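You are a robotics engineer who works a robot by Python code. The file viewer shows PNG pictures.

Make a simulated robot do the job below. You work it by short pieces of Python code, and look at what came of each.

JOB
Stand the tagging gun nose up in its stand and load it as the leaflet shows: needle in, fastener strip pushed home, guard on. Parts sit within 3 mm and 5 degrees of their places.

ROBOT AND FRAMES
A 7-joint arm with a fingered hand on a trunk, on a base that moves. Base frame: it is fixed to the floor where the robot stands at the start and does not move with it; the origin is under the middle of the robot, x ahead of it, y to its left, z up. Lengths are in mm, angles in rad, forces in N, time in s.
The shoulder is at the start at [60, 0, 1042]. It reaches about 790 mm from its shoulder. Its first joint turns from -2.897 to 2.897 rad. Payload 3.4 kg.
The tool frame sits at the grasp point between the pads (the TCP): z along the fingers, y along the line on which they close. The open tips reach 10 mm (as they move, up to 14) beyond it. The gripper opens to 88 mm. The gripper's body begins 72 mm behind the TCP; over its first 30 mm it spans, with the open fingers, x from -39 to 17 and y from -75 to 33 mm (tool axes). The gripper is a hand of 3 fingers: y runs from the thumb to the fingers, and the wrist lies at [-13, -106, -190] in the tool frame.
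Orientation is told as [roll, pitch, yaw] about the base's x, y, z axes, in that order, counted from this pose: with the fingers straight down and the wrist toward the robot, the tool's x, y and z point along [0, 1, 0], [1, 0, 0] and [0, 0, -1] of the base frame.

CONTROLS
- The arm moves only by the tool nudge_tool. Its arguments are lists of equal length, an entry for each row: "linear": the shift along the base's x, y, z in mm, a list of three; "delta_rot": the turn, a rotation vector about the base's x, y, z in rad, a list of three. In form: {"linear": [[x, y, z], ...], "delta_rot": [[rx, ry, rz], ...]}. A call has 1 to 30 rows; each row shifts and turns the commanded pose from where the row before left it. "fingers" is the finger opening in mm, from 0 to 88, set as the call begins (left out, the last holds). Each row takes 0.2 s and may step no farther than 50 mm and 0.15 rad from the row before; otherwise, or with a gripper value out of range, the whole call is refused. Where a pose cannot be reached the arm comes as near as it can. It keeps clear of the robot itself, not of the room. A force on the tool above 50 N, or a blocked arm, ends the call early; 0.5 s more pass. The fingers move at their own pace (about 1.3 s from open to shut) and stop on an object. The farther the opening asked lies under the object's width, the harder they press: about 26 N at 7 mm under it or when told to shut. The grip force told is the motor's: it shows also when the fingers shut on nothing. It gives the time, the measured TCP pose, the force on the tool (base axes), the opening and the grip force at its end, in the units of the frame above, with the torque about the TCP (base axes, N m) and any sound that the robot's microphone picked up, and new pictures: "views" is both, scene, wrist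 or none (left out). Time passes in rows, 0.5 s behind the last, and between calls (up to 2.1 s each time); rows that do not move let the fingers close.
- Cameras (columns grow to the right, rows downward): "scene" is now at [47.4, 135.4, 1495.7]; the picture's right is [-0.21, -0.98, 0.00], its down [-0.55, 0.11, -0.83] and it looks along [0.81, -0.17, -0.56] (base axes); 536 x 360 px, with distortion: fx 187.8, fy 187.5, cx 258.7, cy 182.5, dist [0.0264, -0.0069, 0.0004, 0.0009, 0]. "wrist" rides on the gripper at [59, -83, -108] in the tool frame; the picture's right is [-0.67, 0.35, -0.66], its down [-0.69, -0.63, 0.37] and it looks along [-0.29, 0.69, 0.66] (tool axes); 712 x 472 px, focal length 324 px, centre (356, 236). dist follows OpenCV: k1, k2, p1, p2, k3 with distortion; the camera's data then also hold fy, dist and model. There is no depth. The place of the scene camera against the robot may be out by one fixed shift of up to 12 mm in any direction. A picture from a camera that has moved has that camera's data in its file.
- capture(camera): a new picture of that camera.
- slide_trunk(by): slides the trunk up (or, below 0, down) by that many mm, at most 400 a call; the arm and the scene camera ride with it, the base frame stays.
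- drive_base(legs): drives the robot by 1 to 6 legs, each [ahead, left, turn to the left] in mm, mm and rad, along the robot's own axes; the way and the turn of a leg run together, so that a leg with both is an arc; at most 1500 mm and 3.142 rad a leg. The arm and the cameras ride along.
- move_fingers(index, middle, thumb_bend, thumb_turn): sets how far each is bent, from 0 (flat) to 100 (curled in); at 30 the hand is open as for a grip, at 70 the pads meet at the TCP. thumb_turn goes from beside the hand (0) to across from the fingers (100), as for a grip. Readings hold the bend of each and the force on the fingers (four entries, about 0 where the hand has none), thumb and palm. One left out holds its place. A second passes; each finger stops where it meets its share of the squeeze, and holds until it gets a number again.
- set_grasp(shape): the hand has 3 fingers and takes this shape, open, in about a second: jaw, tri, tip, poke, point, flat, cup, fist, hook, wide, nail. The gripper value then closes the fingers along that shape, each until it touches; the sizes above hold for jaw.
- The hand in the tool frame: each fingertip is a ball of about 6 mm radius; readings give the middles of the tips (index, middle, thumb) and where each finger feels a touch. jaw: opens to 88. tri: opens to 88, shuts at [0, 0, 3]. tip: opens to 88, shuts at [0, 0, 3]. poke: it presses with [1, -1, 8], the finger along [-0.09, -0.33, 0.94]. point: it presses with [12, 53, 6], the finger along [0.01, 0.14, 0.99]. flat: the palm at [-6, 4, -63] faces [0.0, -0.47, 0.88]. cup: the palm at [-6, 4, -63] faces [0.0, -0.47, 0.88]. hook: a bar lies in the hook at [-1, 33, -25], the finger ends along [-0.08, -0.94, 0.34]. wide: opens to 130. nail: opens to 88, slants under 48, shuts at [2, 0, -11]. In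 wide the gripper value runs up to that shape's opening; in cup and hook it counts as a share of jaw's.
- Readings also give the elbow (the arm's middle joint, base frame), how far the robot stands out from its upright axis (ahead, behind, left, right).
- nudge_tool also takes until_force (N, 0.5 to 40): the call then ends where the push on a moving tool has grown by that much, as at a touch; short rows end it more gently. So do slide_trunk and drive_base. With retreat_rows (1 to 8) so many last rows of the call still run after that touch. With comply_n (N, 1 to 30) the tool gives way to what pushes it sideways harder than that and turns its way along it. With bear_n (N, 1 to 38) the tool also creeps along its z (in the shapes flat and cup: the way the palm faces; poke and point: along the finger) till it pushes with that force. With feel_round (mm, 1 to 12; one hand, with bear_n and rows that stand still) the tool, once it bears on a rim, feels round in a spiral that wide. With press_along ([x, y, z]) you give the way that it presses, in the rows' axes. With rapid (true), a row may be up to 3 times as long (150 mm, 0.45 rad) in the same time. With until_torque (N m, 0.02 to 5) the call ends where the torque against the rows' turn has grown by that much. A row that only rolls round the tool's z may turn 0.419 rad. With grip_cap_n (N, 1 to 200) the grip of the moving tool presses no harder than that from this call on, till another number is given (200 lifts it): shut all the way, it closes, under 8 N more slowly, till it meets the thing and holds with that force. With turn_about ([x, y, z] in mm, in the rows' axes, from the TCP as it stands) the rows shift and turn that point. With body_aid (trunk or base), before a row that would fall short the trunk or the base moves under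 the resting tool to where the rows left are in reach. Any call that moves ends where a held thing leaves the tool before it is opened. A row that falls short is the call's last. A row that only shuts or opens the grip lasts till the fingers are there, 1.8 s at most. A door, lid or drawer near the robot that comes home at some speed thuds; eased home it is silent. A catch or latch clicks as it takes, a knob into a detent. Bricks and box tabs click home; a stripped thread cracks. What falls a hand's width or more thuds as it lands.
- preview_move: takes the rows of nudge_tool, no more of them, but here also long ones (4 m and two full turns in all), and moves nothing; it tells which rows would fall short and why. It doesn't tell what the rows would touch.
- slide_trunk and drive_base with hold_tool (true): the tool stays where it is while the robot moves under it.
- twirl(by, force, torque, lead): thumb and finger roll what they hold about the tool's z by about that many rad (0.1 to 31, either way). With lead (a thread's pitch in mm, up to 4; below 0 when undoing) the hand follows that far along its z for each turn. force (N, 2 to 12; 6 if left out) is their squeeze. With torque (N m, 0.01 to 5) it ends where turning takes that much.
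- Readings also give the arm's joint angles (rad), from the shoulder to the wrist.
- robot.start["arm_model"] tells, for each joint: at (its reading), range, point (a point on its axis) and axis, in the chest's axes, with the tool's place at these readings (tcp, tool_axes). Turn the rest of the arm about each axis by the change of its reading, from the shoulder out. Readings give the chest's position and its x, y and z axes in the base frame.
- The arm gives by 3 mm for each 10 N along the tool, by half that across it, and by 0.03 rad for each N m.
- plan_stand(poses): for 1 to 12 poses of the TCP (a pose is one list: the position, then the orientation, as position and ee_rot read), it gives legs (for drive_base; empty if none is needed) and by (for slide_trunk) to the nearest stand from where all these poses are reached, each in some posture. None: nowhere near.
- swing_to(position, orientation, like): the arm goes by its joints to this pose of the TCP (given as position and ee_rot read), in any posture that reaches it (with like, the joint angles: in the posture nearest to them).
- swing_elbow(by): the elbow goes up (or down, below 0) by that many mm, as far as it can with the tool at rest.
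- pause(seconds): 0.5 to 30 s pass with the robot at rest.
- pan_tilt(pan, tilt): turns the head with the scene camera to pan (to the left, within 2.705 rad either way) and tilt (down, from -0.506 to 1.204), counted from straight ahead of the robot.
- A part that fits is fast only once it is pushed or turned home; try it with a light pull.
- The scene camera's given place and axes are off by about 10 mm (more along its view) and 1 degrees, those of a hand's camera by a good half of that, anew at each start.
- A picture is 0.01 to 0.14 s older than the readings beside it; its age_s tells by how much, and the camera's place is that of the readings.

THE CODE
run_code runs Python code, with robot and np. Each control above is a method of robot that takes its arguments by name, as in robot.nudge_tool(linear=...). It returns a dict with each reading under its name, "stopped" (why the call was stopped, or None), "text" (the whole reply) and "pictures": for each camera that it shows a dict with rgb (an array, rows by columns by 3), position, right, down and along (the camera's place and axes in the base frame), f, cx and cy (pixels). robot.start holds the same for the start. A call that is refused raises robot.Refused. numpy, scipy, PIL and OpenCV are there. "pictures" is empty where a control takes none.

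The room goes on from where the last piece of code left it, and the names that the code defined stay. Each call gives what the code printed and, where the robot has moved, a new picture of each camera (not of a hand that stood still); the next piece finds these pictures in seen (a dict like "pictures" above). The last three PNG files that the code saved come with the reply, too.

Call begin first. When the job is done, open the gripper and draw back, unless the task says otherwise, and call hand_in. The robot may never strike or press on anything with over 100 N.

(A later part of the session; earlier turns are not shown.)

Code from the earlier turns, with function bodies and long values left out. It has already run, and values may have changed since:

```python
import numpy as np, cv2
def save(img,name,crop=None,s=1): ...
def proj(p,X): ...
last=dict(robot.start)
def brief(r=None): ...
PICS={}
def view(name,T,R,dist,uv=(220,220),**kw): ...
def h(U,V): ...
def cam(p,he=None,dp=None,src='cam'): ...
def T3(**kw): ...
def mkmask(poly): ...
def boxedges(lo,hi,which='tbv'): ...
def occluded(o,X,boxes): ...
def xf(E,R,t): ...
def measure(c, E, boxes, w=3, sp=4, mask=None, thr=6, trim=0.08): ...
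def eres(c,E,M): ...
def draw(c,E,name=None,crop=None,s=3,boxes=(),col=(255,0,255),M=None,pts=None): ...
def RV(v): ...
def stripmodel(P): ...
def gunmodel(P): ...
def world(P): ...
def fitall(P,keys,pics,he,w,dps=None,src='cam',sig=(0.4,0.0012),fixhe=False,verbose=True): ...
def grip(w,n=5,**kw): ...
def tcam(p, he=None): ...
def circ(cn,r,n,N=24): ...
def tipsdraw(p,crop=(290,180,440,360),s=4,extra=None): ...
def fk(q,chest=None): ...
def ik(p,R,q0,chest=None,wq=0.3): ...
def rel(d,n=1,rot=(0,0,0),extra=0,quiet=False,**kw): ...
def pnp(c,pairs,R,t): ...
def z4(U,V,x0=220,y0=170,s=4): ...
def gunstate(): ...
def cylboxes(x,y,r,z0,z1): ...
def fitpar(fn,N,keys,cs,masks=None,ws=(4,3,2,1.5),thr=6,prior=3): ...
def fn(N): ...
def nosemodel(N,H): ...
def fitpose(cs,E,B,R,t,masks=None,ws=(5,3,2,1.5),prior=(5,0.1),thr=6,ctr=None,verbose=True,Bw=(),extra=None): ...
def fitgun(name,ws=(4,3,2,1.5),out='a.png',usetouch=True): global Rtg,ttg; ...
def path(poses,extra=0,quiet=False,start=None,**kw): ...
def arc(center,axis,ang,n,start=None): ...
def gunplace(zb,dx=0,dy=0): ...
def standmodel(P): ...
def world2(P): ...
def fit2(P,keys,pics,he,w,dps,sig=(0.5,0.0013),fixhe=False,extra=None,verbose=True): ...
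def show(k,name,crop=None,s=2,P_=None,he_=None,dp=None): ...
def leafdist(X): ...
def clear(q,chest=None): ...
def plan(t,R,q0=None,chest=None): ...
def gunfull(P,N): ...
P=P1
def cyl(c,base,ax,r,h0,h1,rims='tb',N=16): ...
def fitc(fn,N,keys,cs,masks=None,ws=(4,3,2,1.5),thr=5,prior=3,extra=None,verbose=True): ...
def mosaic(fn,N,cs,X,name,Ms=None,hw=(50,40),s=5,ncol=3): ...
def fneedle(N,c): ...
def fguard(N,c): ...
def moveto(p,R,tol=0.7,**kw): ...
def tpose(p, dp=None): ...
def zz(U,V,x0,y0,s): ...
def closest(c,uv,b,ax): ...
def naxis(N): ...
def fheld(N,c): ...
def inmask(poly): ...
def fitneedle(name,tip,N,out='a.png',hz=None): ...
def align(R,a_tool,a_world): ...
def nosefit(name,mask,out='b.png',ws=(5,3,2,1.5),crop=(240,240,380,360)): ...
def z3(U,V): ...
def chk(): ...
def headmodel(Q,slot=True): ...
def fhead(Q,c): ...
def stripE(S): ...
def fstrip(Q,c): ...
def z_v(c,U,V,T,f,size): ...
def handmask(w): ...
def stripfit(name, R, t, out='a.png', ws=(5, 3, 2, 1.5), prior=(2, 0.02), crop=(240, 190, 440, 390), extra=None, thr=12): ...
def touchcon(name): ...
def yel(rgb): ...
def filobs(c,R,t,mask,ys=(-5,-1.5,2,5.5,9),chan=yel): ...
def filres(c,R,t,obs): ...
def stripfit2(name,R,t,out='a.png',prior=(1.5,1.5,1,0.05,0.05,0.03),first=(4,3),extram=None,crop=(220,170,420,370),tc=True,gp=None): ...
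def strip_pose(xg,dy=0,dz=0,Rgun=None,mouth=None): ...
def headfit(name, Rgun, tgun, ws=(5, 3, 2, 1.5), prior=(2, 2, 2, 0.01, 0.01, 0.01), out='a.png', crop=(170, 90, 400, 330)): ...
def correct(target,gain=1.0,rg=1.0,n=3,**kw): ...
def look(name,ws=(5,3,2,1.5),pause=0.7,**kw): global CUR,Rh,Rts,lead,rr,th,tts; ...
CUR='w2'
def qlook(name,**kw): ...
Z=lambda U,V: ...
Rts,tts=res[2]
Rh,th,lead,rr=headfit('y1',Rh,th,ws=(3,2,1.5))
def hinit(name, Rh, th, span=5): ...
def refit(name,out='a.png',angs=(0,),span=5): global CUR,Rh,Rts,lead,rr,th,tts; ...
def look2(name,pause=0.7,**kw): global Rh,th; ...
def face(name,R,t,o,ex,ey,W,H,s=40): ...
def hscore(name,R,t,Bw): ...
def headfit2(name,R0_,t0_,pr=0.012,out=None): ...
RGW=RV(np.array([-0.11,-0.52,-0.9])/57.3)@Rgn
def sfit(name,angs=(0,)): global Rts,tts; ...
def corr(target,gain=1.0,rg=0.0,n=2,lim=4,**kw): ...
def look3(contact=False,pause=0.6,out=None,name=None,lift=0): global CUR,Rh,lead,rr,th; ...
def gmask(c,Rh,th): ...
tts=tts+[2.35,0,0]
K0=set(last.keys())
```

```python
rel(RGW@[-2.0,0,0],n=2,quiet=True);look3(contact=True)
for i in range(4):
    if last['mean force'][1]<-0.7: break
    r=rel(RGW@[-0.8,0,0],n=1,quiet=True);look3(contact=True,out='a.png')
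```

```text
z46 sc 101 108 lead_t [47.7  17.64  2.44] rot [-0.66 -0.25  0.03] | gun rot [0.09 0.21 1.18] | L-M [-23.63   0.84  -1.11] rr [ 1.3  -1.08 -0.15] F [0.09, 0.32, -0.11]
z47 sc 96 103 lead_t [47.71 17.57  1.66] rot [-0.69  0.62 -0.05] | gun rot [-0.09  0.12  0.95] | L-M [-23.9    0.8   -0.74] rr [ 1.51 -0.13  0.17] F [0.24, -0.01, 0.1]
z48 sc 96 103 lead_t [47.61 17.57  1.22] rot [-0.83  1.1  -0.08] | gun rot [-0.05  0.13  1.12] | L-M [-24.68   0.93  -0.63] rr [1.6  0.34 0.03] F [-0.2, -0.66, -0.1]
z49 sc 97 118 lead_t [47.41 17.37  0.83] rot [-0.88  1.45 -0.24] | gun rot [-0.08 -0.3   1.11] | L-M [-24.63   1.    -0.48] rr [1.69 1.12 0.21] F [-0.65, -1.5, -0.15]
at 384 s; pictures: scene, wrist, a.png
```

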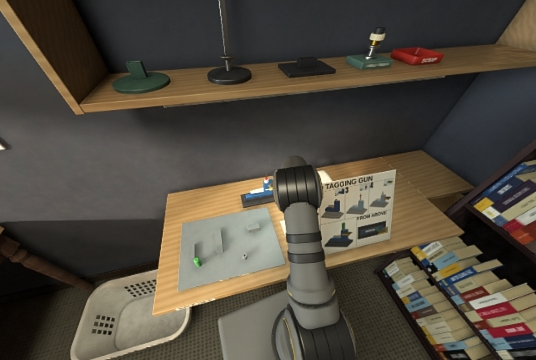

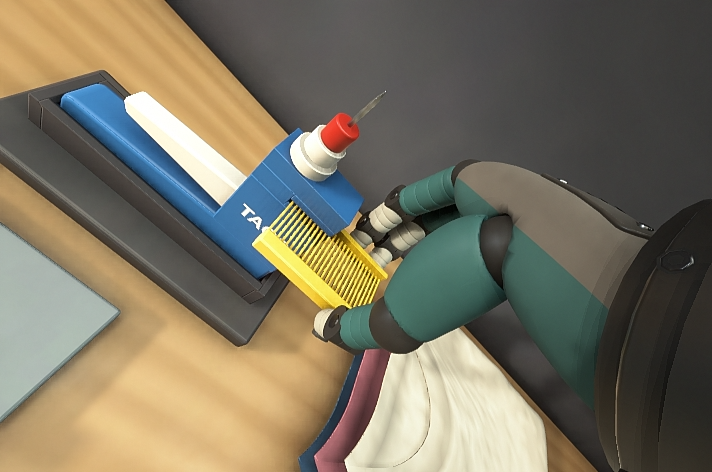

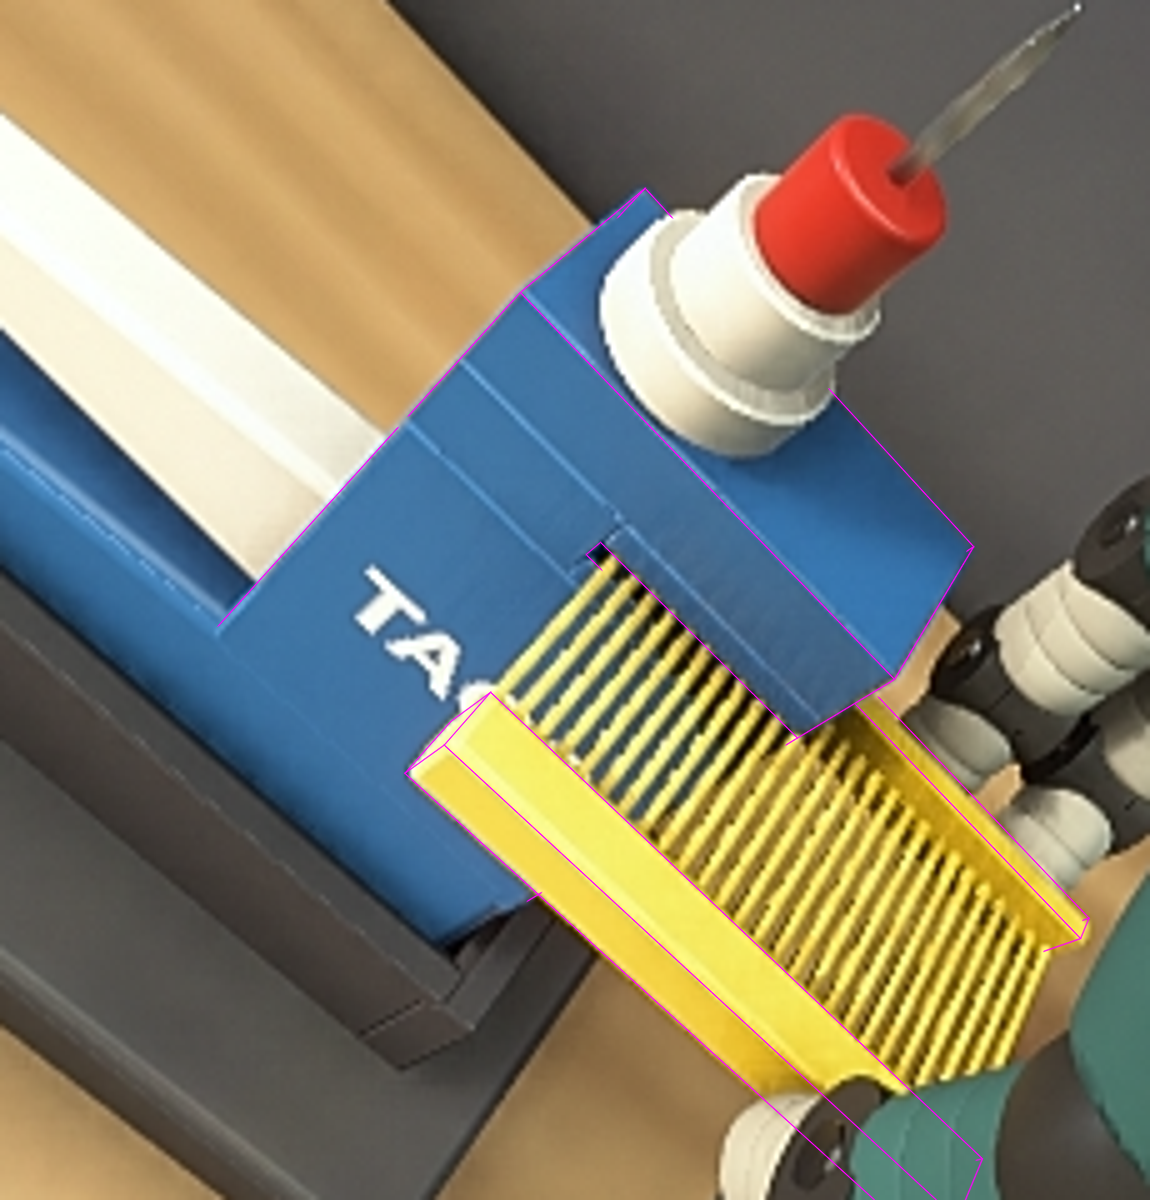

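```python
for i in range(4):
    rel(RGW@[0.7,0,0],n=1,quiet=True);look3(contact=True)
    if last['mean force'][1]>-1.0: break
if lead[0]<-24.3:
    grip(48,6)
    look3(contact=True,out='a.png')
```

```text
z50 sc 97 118 lead_t [47.41 17.36  0.71] rot [-0.98  1.53 -0.24] | gun rot [-0.03 -0.36  1.13] | L-M [-24.61   1.    -0.43] rr [1.74 1.27 0.18] F [-0.34, -1.46, 0.26]
z51 sc 95 110 lead_t [47.57 17.48  1.52] rot [-0.84  0.59 -0.11] | gun rot [0.25 0.21 1.05] | L-M [-24.6    0.97  -0.64] rr [ 1.32 -0.24  0.13] F [0.16, -0.53, -0.45]
z52 sc 116 109 lead_t [47.17 17.44  1.75] rot [-7.11  1.75  0.06] | gun rot [0.07 0.19 0.94] | L-M [-24.28   0.95  -0.73] rr [7.77 0.95 0.12] F [-0.32, 0.12, -0.27]
at 388 s; pictures: scene, wrist, a.png
```

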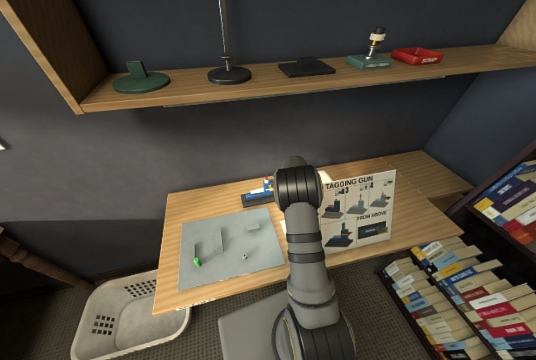

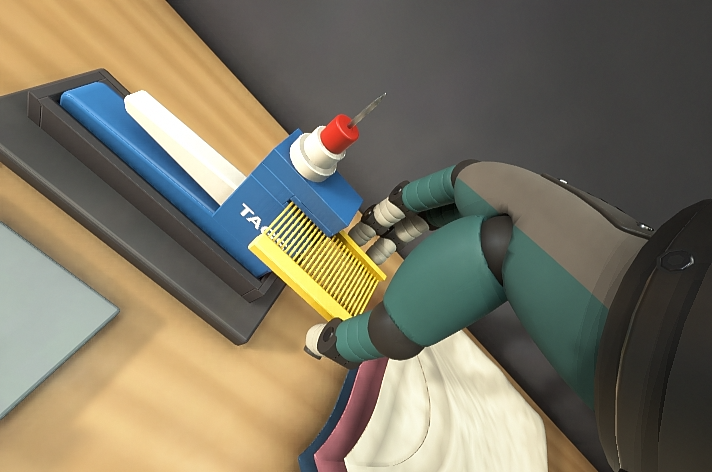

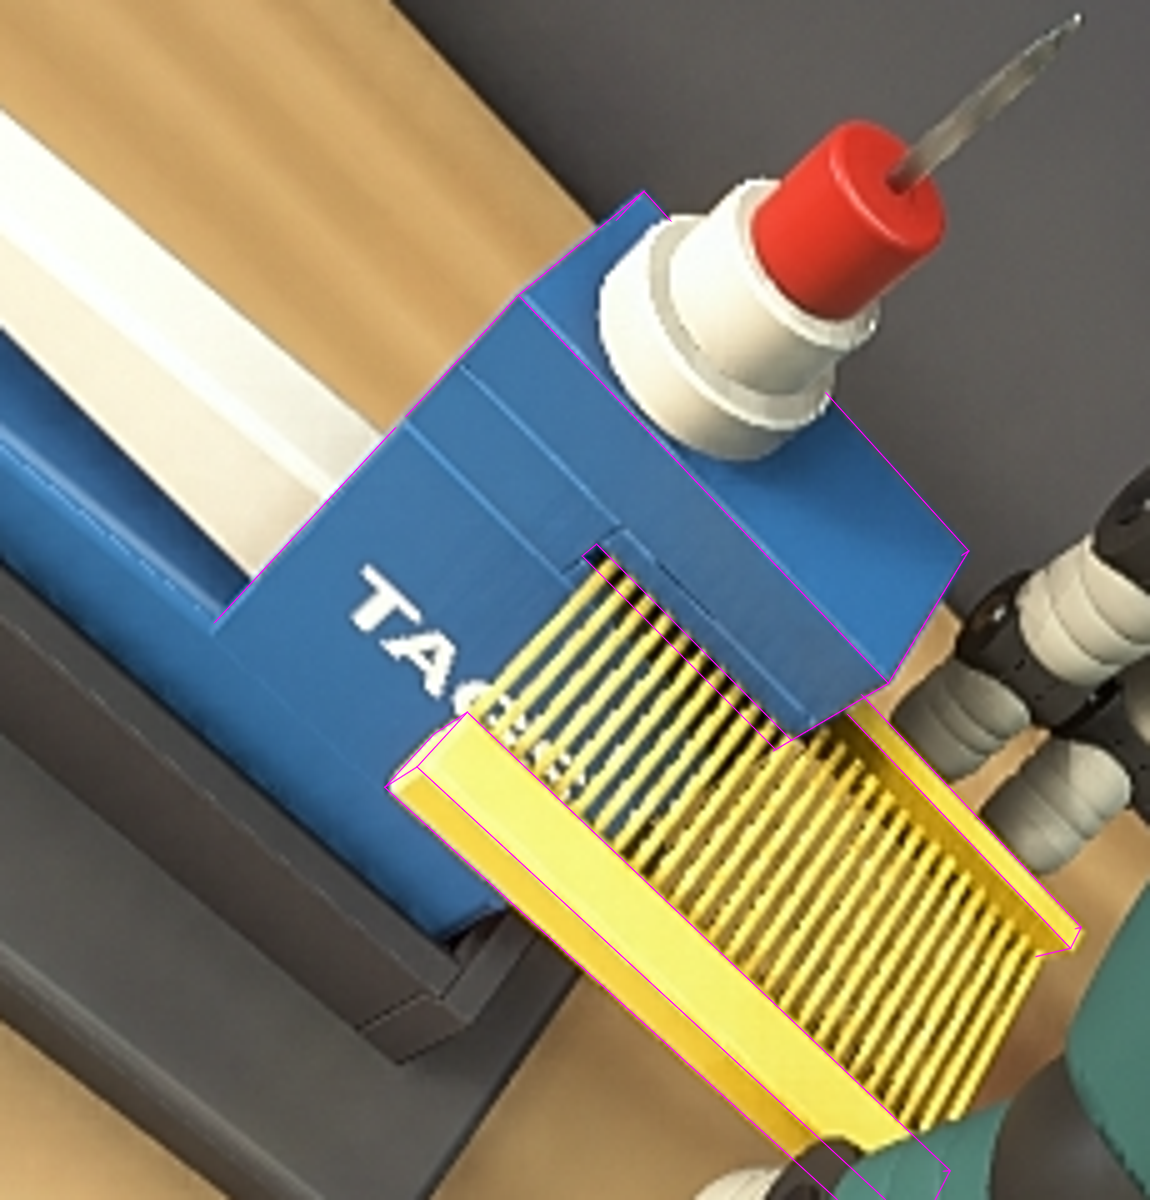

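```python
print([(n,p['rgb'].shape[1],p['read'].get('time')) for n,p in PICS.items() if not n.startswith('z')])
for i,n in enumerate([n for n in PICS if n.startswith('leaf')][:3]):
    save(PICS[n]['rgb'],'abc'[i]+'.png',None,2)
```

```text
Traceback (most recent call last):
  File "code123", line 1, in <module>
    print([(n,p['rgb'].shape[1],p['read'].get('time')) for n,p in PICS.items() if not n.startswith('z')])
                                ~^^^^^^^^
KeyError: 'read'
at 388 s; pictures: none, as the robot has not moved
```

```python
print([(n,p['rgb'].shape[1],p.get('read',{}).get('time')) for n,p in PICS.items() if not n.startswith('z')])
for i,n in enumerate([n for n in PICS if n.startswith('leaf')][:3]):
    save(PICS[n]['rgb'],'abc'[i]+'.png',None,2)
```

```text
[('leaf1', 712, 2.4), ('start', 712, None), ('leaf2', 712, 4.3), ('leaf3', 712, 5.8), ('m1', 712, 11.9), ('down', 536, None), ('c0', 712, 17.0), ('c1', 712, 19.1), ('c2', 712, 21.6), ('c3', 712, 23.8), ('c4', 712, 26.4), ('c5', 712, 28.5), ('c6', 712, 31.1), ('c7', 712, 34.8), ('c8', 712, 37.3), ('c9', 712, 39.3), ('jaw45', 712, 44.9), ('jaw37', 712, 46.1), ('jaw10', 712, 48.7), ('tip10', 712, 53.8), ('pp1', 712, 61.7), ('pp2', 712, 64.7), ('g1', 712, 69.6), ('g2', 712, 72.7), ('g3', 712, 75.8), ('g4', 712, 79.8), ('g5', 712, 84.4), ('g6', 712, 90.5), ('g7', 712, 97.0), ('g8', 712, 101.5), ('g9', 712, 109.1), ('g10', 712, 112.2), ('g11', 712, 118.5), ('g12', 712, 125.3), ('s1', 712, 128.3), ('sc1', 536, 128.3), ('d0', 712, 134.2), ('e1', 712, 140.5), ('e2', 712, 143.1), ('e3', 712, 145.2), ('tri6', 712, 155.7), ('n1', 712, 164.9), ('n2', 712, 167.8), ('n3', 712, 172.6), ('n4', 712, 174.5), ('n5', 712, 177.7), ('n6', 712, 180.8), ('n7', 712, 187.1), ('n8', 712, 191.7), ('n9', 712, 193.4), ('n10', 712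, 197.1), ('n11', 712, 201.9), ('n12', 712, 208.5), ('n13', 712, 210.9), ('right', 536, None), ('d1', 712, 222.4), ('t1', 712, 234.6), ('t2', 712, 238.1), ('u1', 712, 246.9), ('u2', 712, 250.0), ('v1', 712, 255.9), ('v2', 712, 259.2), ('v3', 712, 263.3), ('v4', 712, 266.7), ('w1', 712, 273.5), ('w2', 712, 279.8), ('w3', 712, 281.6), ('w4', 712, 282.6), ('w5', 712, 284.6), ('w6', 712, 286.2), ('w7', 712, 287.9), ('w8', 712, 289.9), ('w9', 712, 291.6), ('x0', 712, 293.4), ('x1', 712, 294.7), ('x2', 712, 296.3), ('x3', 712, 297.8), ('x4', 712, 299.3), ('x5', 712, 300.9), ('y1', 712, 304.0), ('y2', 712, 306.3), ('y3', 712, 308.4), ('y4', 712, 310.2), ('y5', 712, 311.7)]
at 388 s; pictures: a.png, b.png, c.png
```

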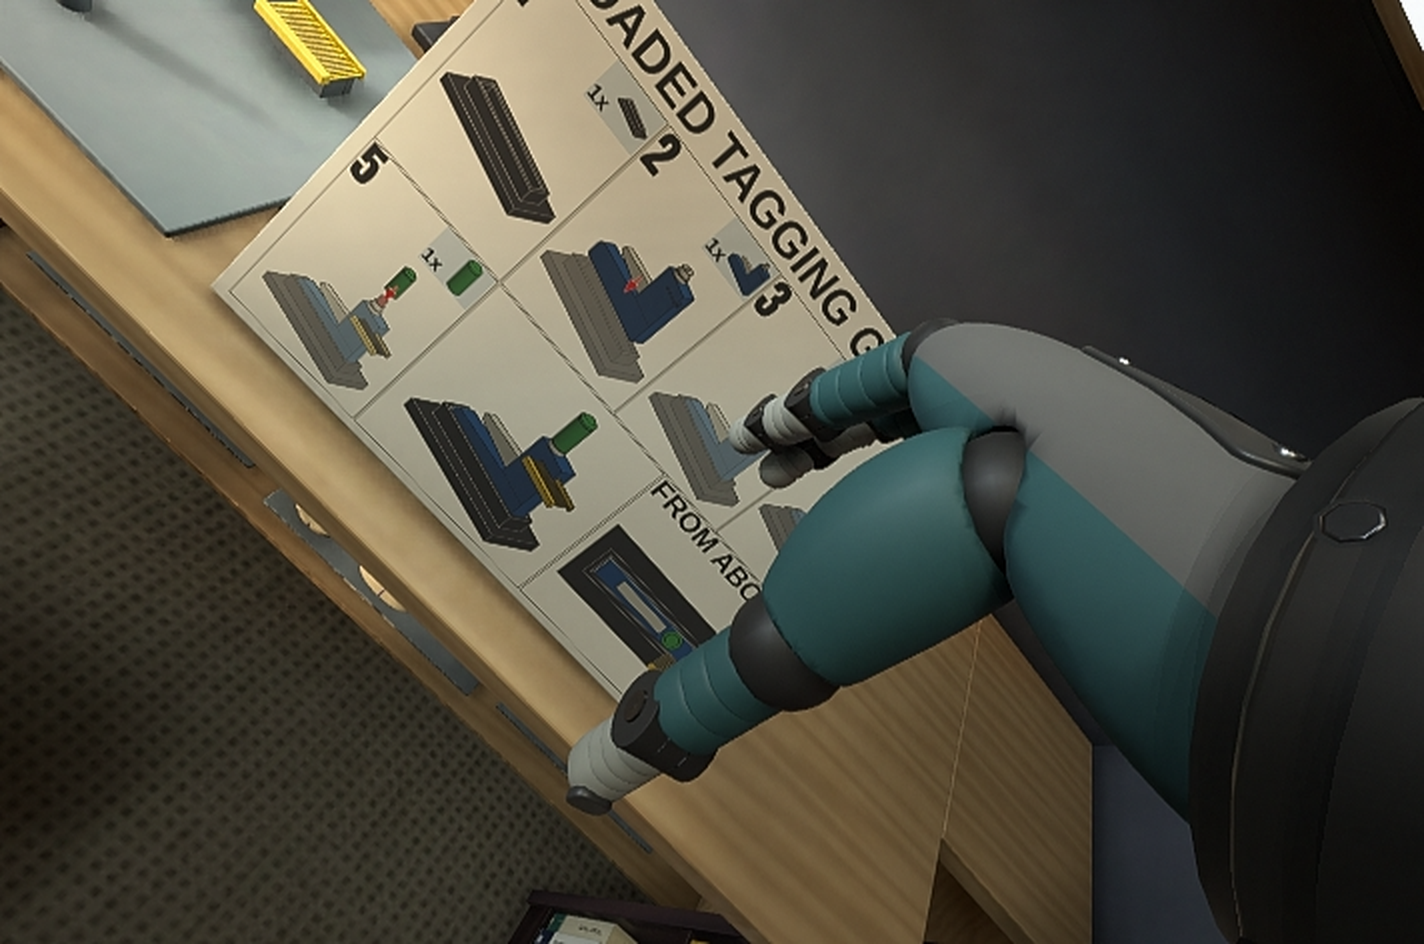

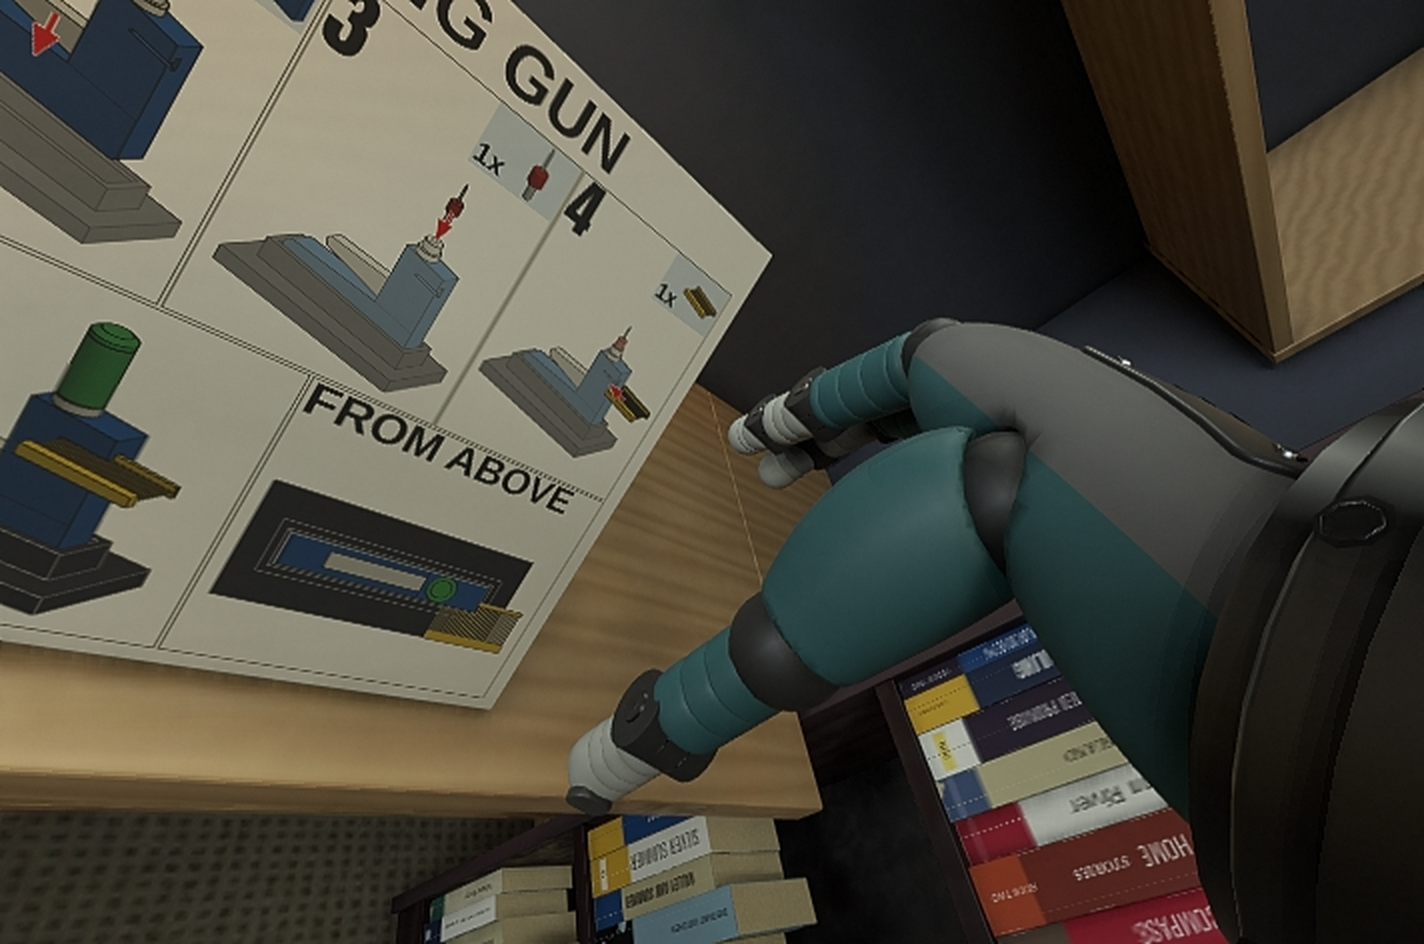

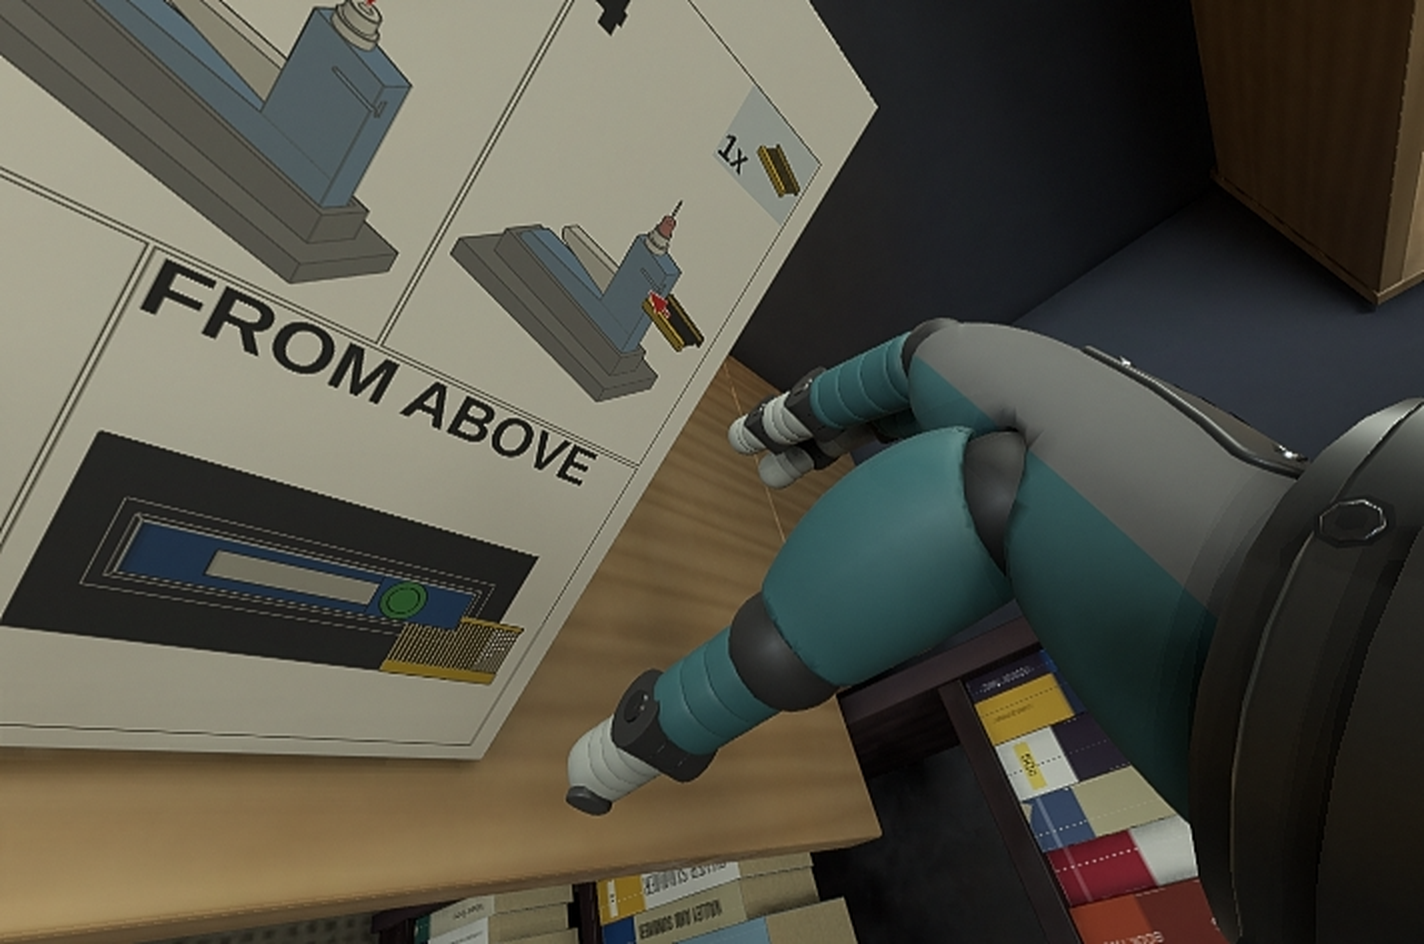

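```python
import linecache
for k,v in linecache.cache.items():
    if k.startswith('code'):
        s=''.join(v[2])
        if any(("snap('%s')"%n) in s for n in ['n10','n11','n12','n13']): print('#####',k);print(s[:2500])
for n in ['n9','n10','n11','n12','n13']:
    rd=PICS[n]['read'];print(n,{k:rd.get(k) for k in ('time','position','ee_rot','ft_force','mean force','gripper_width','grip_force')})
print(P)
```

```text
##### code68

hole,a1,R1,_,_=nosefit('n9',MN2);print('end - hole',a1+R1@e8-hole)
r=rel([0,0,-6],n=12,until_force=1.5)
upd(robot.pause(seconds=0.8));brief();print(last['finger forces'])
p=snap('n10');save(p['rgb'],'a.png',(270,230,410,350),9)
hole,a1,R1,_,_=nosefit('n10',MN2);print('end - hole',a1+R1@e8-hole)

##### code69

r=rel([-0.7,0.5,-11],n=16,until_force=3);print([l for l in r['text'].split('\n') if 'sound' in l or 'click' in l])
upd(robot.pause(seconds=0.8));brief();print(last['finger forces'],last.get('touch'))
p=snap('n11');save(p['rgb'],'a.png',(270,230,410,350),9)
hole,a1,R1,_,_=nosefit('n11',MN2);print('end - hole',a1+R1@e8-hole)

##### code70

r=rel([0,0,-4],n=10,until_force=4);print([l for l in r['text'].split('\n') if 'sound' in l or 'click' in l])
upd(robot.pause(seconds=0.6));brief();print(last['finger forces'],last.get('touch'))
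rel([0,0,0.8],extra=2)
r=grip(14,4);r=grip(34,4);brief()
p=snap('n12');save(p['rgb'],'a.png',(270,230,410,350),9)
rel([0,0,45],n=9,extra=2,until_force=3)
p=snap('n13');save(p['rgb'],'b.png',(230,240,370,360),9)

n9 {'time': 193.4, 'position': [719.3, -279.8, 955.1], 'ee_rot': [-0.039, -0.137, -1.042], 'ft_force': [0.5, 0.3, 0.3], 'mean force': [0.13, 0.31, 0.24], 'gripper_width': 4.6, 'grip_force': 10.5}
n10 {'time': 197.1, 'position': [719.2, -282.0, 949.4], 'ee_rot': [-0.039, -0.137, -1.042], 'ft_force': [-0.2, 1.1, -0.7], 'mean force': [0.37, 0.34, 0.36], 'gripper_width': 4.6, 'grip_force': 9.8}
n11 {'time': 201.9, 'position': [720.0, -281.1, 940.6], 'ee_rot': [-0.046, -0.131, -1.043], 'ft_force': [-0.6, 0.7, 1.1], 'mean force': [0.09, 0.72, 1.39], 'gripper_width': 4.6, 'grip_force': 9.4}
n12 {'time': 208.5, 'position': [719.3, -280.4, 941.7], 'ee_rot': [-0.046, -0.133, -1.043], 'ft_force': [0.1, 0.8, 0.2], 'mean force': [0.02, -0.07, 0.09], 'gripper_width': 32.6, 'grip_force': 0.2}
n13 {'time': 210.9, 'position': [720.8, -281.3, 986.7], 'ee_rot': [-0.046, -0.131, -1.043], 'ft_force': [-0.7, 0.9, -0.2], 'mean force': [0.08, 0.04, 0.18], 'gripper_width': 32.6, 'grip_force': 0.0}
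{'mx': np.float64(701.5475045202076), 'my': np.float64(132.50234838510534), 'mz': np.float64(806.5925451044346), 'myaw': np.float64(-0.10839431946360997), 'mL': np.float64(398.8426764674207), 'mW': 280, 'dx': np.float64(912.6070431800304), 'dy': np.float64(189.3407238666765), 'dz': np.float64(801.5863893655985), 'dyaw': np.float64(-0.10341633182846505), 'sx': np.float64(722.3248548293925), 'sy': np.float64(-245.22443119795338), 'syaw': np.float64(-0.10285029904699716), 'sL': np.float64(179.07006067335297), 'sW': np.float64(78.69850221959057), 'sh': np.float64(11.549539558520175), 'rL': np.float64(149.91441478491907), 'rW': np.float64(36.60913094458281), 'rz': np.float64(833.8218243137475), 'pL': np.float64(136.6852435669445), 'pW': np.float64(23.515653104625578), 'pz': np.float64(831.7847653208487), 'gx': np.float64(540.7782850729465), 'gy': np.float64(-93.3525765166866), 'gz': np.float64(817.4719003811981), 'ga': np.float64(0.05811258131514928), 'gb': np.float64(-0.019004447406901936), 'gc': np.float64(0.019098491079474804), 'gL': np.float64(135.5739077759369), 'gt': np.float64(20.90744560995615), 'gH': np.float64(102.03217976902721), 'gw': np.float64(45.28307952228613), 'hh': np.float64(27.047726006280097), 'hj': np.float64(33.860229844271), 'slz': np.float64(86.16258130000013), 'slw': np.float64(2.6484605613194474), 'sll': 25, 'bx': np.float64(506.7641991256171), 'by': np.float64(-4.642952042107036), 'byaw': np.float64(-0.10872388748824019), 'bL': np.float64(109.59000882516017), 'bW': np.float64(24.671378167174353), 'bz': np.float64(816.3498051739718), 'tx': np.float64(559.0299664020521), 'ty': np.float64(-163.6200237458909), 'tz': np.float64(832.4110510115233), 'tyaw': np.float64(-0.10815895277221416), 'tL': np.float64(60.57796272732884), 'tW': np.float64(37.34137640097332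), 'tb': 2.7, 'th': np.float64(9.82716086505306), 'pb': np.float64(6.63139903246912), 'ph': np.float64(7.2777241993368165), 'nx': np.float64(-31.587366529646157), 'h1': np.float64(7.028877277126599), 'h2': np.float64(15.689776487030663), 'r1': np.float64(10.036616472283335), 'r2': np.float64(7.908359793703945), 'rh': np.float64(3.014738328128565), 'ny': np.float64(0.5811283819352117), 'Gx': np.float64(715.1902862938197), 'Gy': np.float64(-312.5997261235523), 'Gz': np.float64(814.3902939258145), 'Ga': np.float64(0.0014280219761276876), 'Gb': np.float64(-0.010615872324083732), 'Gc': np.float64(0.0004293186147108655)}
at 388 s; pictures: none, as the robot has not moved
```

```python
chk()
g0=tts+Rts@[15.5,18.7,0];g1=tts+Rts@[15.5,-18.7,0];print('T-bar face, paddle face in tool',g0,g1)
# roll the tool by 3 deg about the T-bar and lower it
R1=PICS[CUR]['tR'];piv=R1@np.array([0,19,2.4])
rv=RGW[:,0]*np.radians(3.0);d=piv-RV(rv)@piv+np.array([0,0,-2.1])
rel(d,n=4,rot=rv,until_force=2);chk()
Rts=R1.T@RV(rv).T@R1@Rts;tts=R1.T@RV(rv).T@(R1@tts-d)
look3(contact=True,out='a.png')
print('T-bar face, paddle face in tool',tts+Rts@[15.5,18.7,0],tts+Rts@[15.5,-18.7,0],last['fingertips'])
```

```text
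q [0.154, 0.785, -0.321, 1.55, -1.955, -0.372, 1.888] elbow [363.8, -199.7, 1269.2] clear (np.float64(62.0), np.float64(71.0), np.float64(110.0))
T-bar face, paddle face in tool [ 0.68 18.93  2.99] [  0.79 -18.19   7.62]
t 389.8 pos [692.8, -332.8, 898.5] rot [-0.015, -0.072, -0.1] F [-0.8, -0.5, -0.1] M [-0.01, 0.0, 0.0] w 46.9 g 0.0 stop None
q [0.264, 0.756, -0.171, 1.6, -1.833, -0.279, 1.689] elbow [354.6, -214.5, 1270.3] clear (np.float64(51.0), np.float64(59.0), np.float64(108.0))
z53 sc 111 94 lead_t [46.33 17.57 -0.7 ] rot [-4.33  1.78  0.01] | gun rot [0.09 0.04 1.13] | L-M [-24.27   1.04  -0.6 ] rr [ 7.84  0.95 -0.02] F [-0.17, -0.31, 0.04]
T-bar face, paddle face in tool [-0.15 19.06  0.64] [ -0.1  -18.23   3.47] [[8.3, 29.6, 5.1], [-6.6, 30.2, 3.5], [-0.6, -30.7, 3.8]]
at 390 s; pictures: scene, wrist, a.png
```

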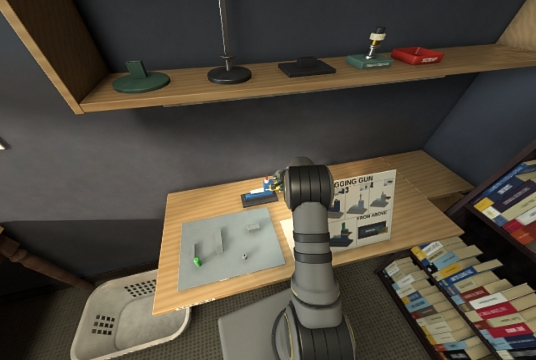

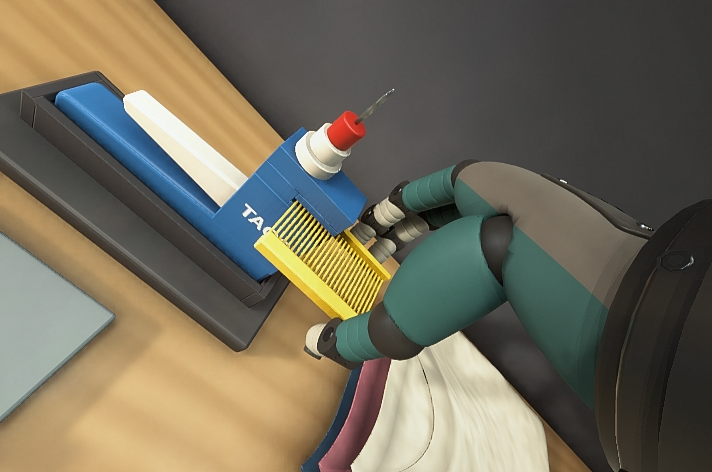

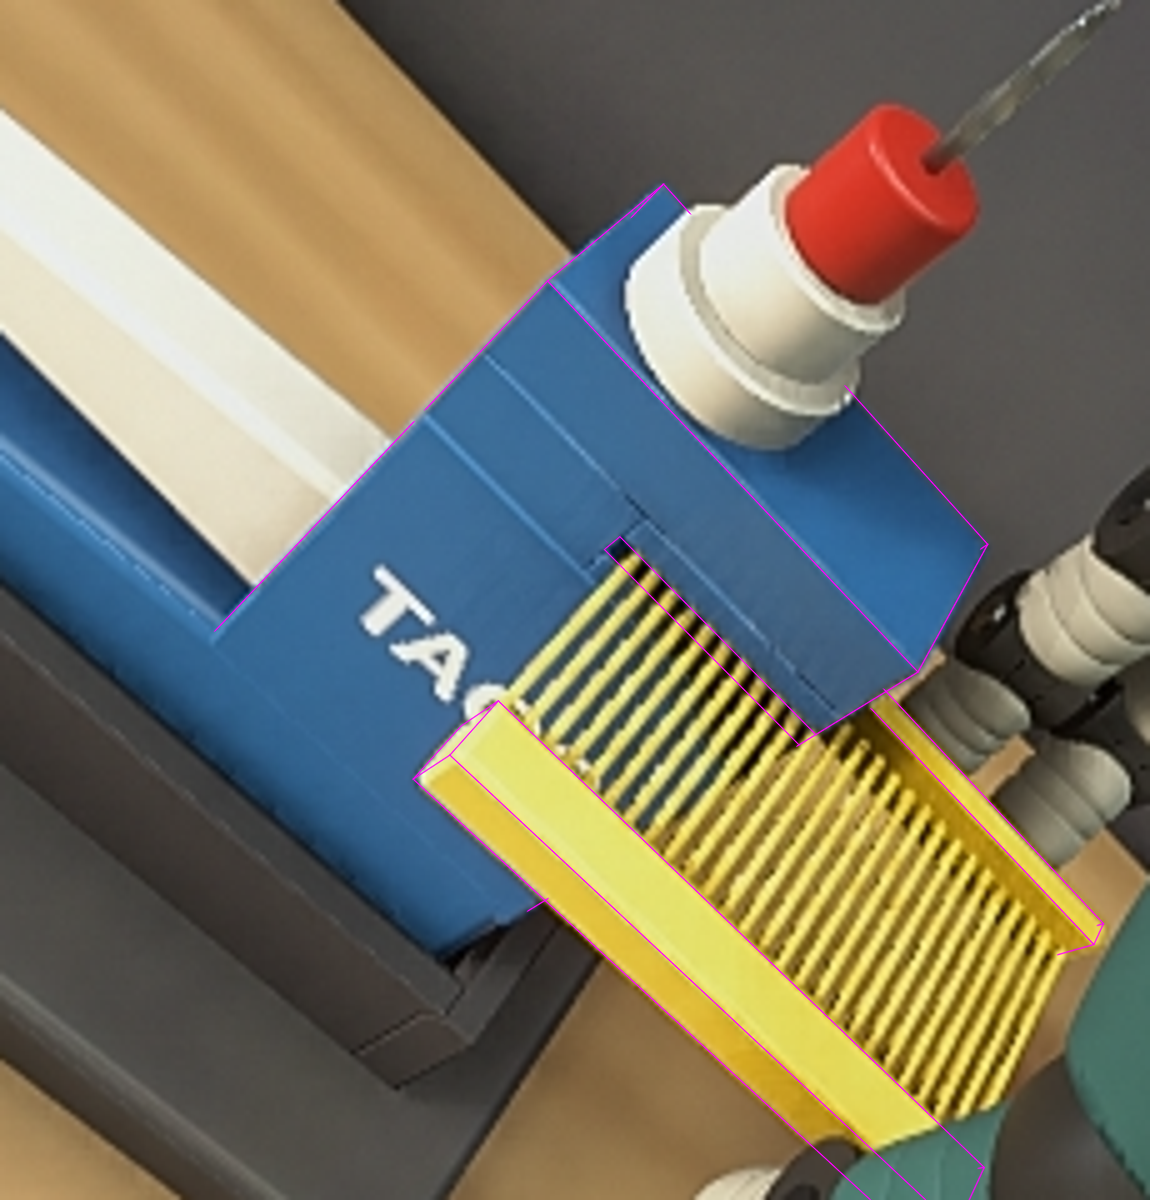

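```python
grip(20,8,grip_cap_n=12);brief()
look3(contact=True,out='a.png');print(last['finger forces'],last['touch'])
```

```text
t 392.7 pos [692.8, -332.8, 898.5] rot [-0.015, -0.072, -0.1] F [-0.4, 0.3, 0.7] M [-0.01, 0.01, 0.01] w 32.2 g 12.4 stop None
z54 sc 94 107 lead_t [46.38 17.97 -1.1 ] rot [-1.97  1.01  0.97] | gun rot [-0.15  0.02  1.16] | L-M [-24.38   1.54  -0.34] rr [ 5.73  0.21 -1.05] F [-0.15, 0.37, 0.01]
[6.3, 6.3, 0.0, 0.1, 12.6, 0.1] [[7.4, 18.5, 3.3], [-7.9, 18.1, 3.5], [0.4, -19.6, 2.2]]
at 393 s; pictures: scene, wrist, a.png
```

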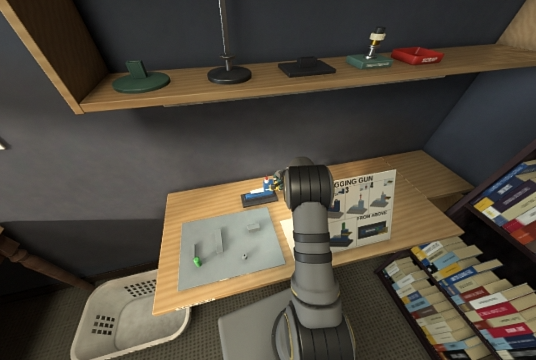

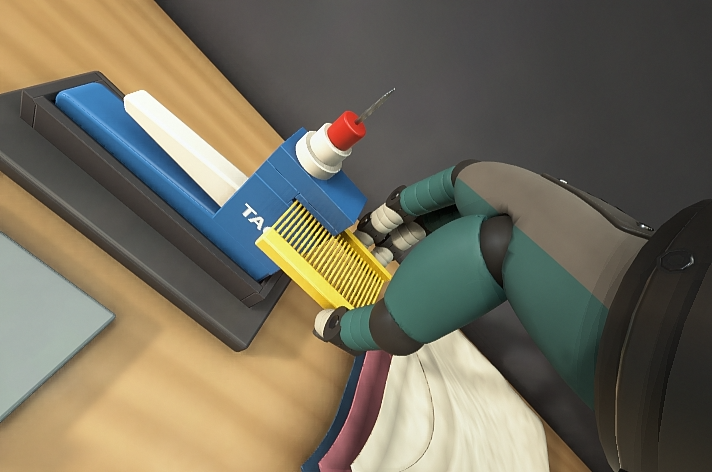

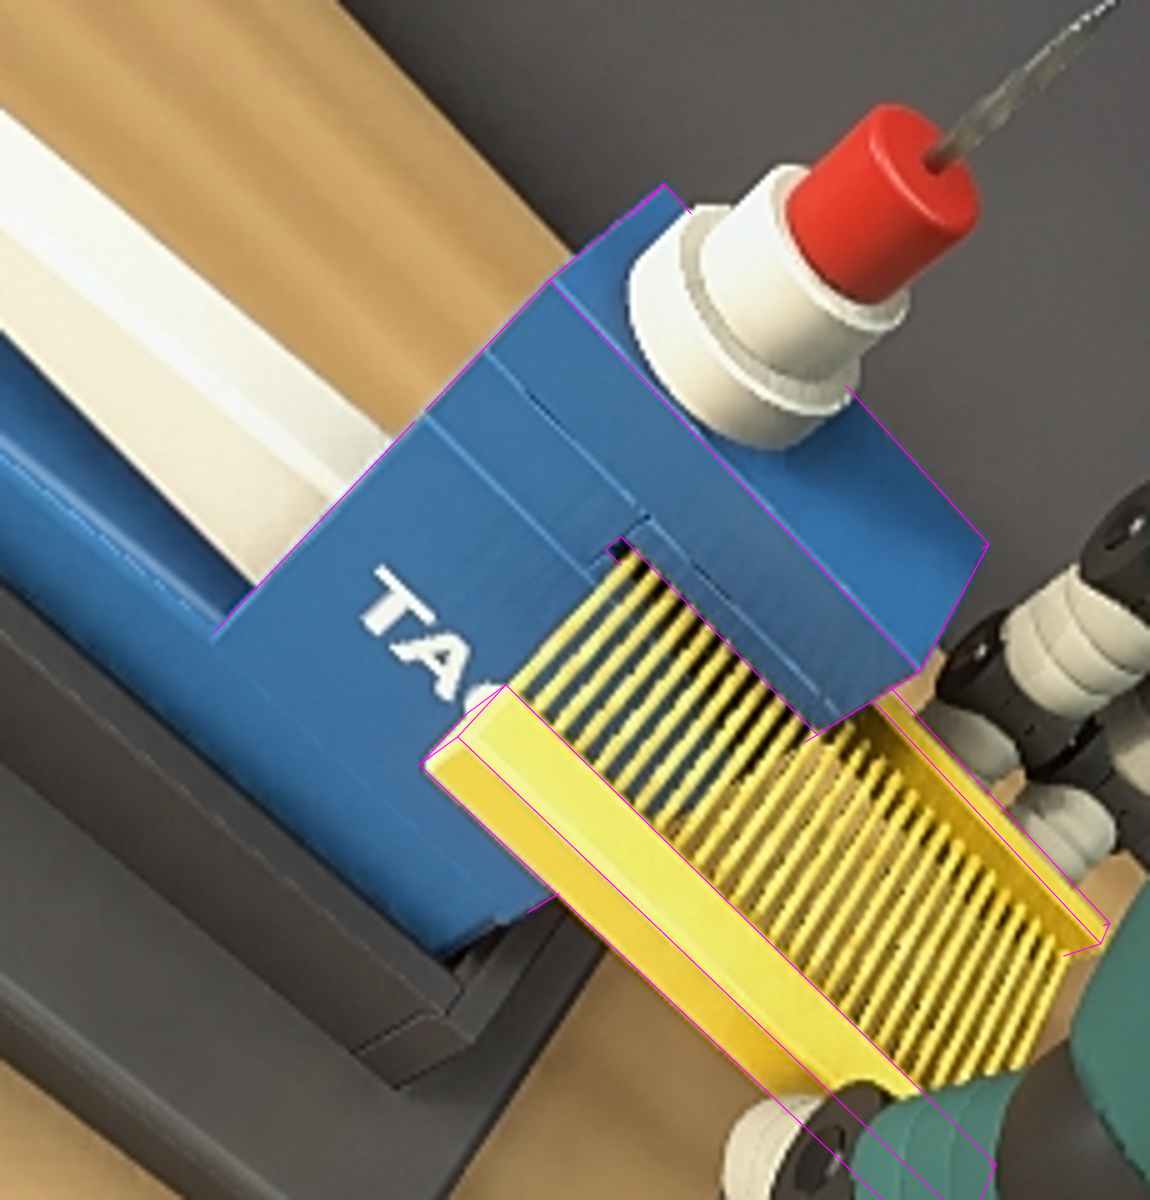

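```python
R1=PICS[CUR]['tR'];piv=R1@np.array([0,17,-0.5])
rv=-RGW[:,0]*np.radians(5.3);d=piv-RV(rv)@piv+np.array([0,0,-0.5])
rel(d,n=6,rot=rv);chk()
look3(contact=True,out='a.png');print(last['finger forces'],last['touch'])
```

```text
t 395.1 pos [692.2, -333.8, 898.8] rot [-0.011, 0.021, -0.098] F [0.5, -0.5, 0.1] M [0.03, 0.01, 0.0] w 32.2 g 12.2 stop None
q [0.11, 0.815, -0.38, 1.504, -2.053, -0.428, 2.019] elbow [367.5, -192.2, 1260.7] clear (np.float64(68.0), np.float64(80.0), np.float64(112.0))
z55 sc 99 116 lead_t [46.26 18.07 -1.03] rot [-1.93  0.92  1.09] | gun rot [0.12 0.16 0.92] | L-M [-23.49   1.59  -0.86] rr [ 0.03  0.01 -0.77] F [0.27, -0.27, 0.19]
[6.3, 6.4, 0.0, 0.1, 12.6, 0.0] [[6.9, 18.6, 3.3], [-8.2, 17.7, 2.3], [-0.2, -19.4, 2.2]]
at 396 s; pictures: scene, wrist, a.png
```

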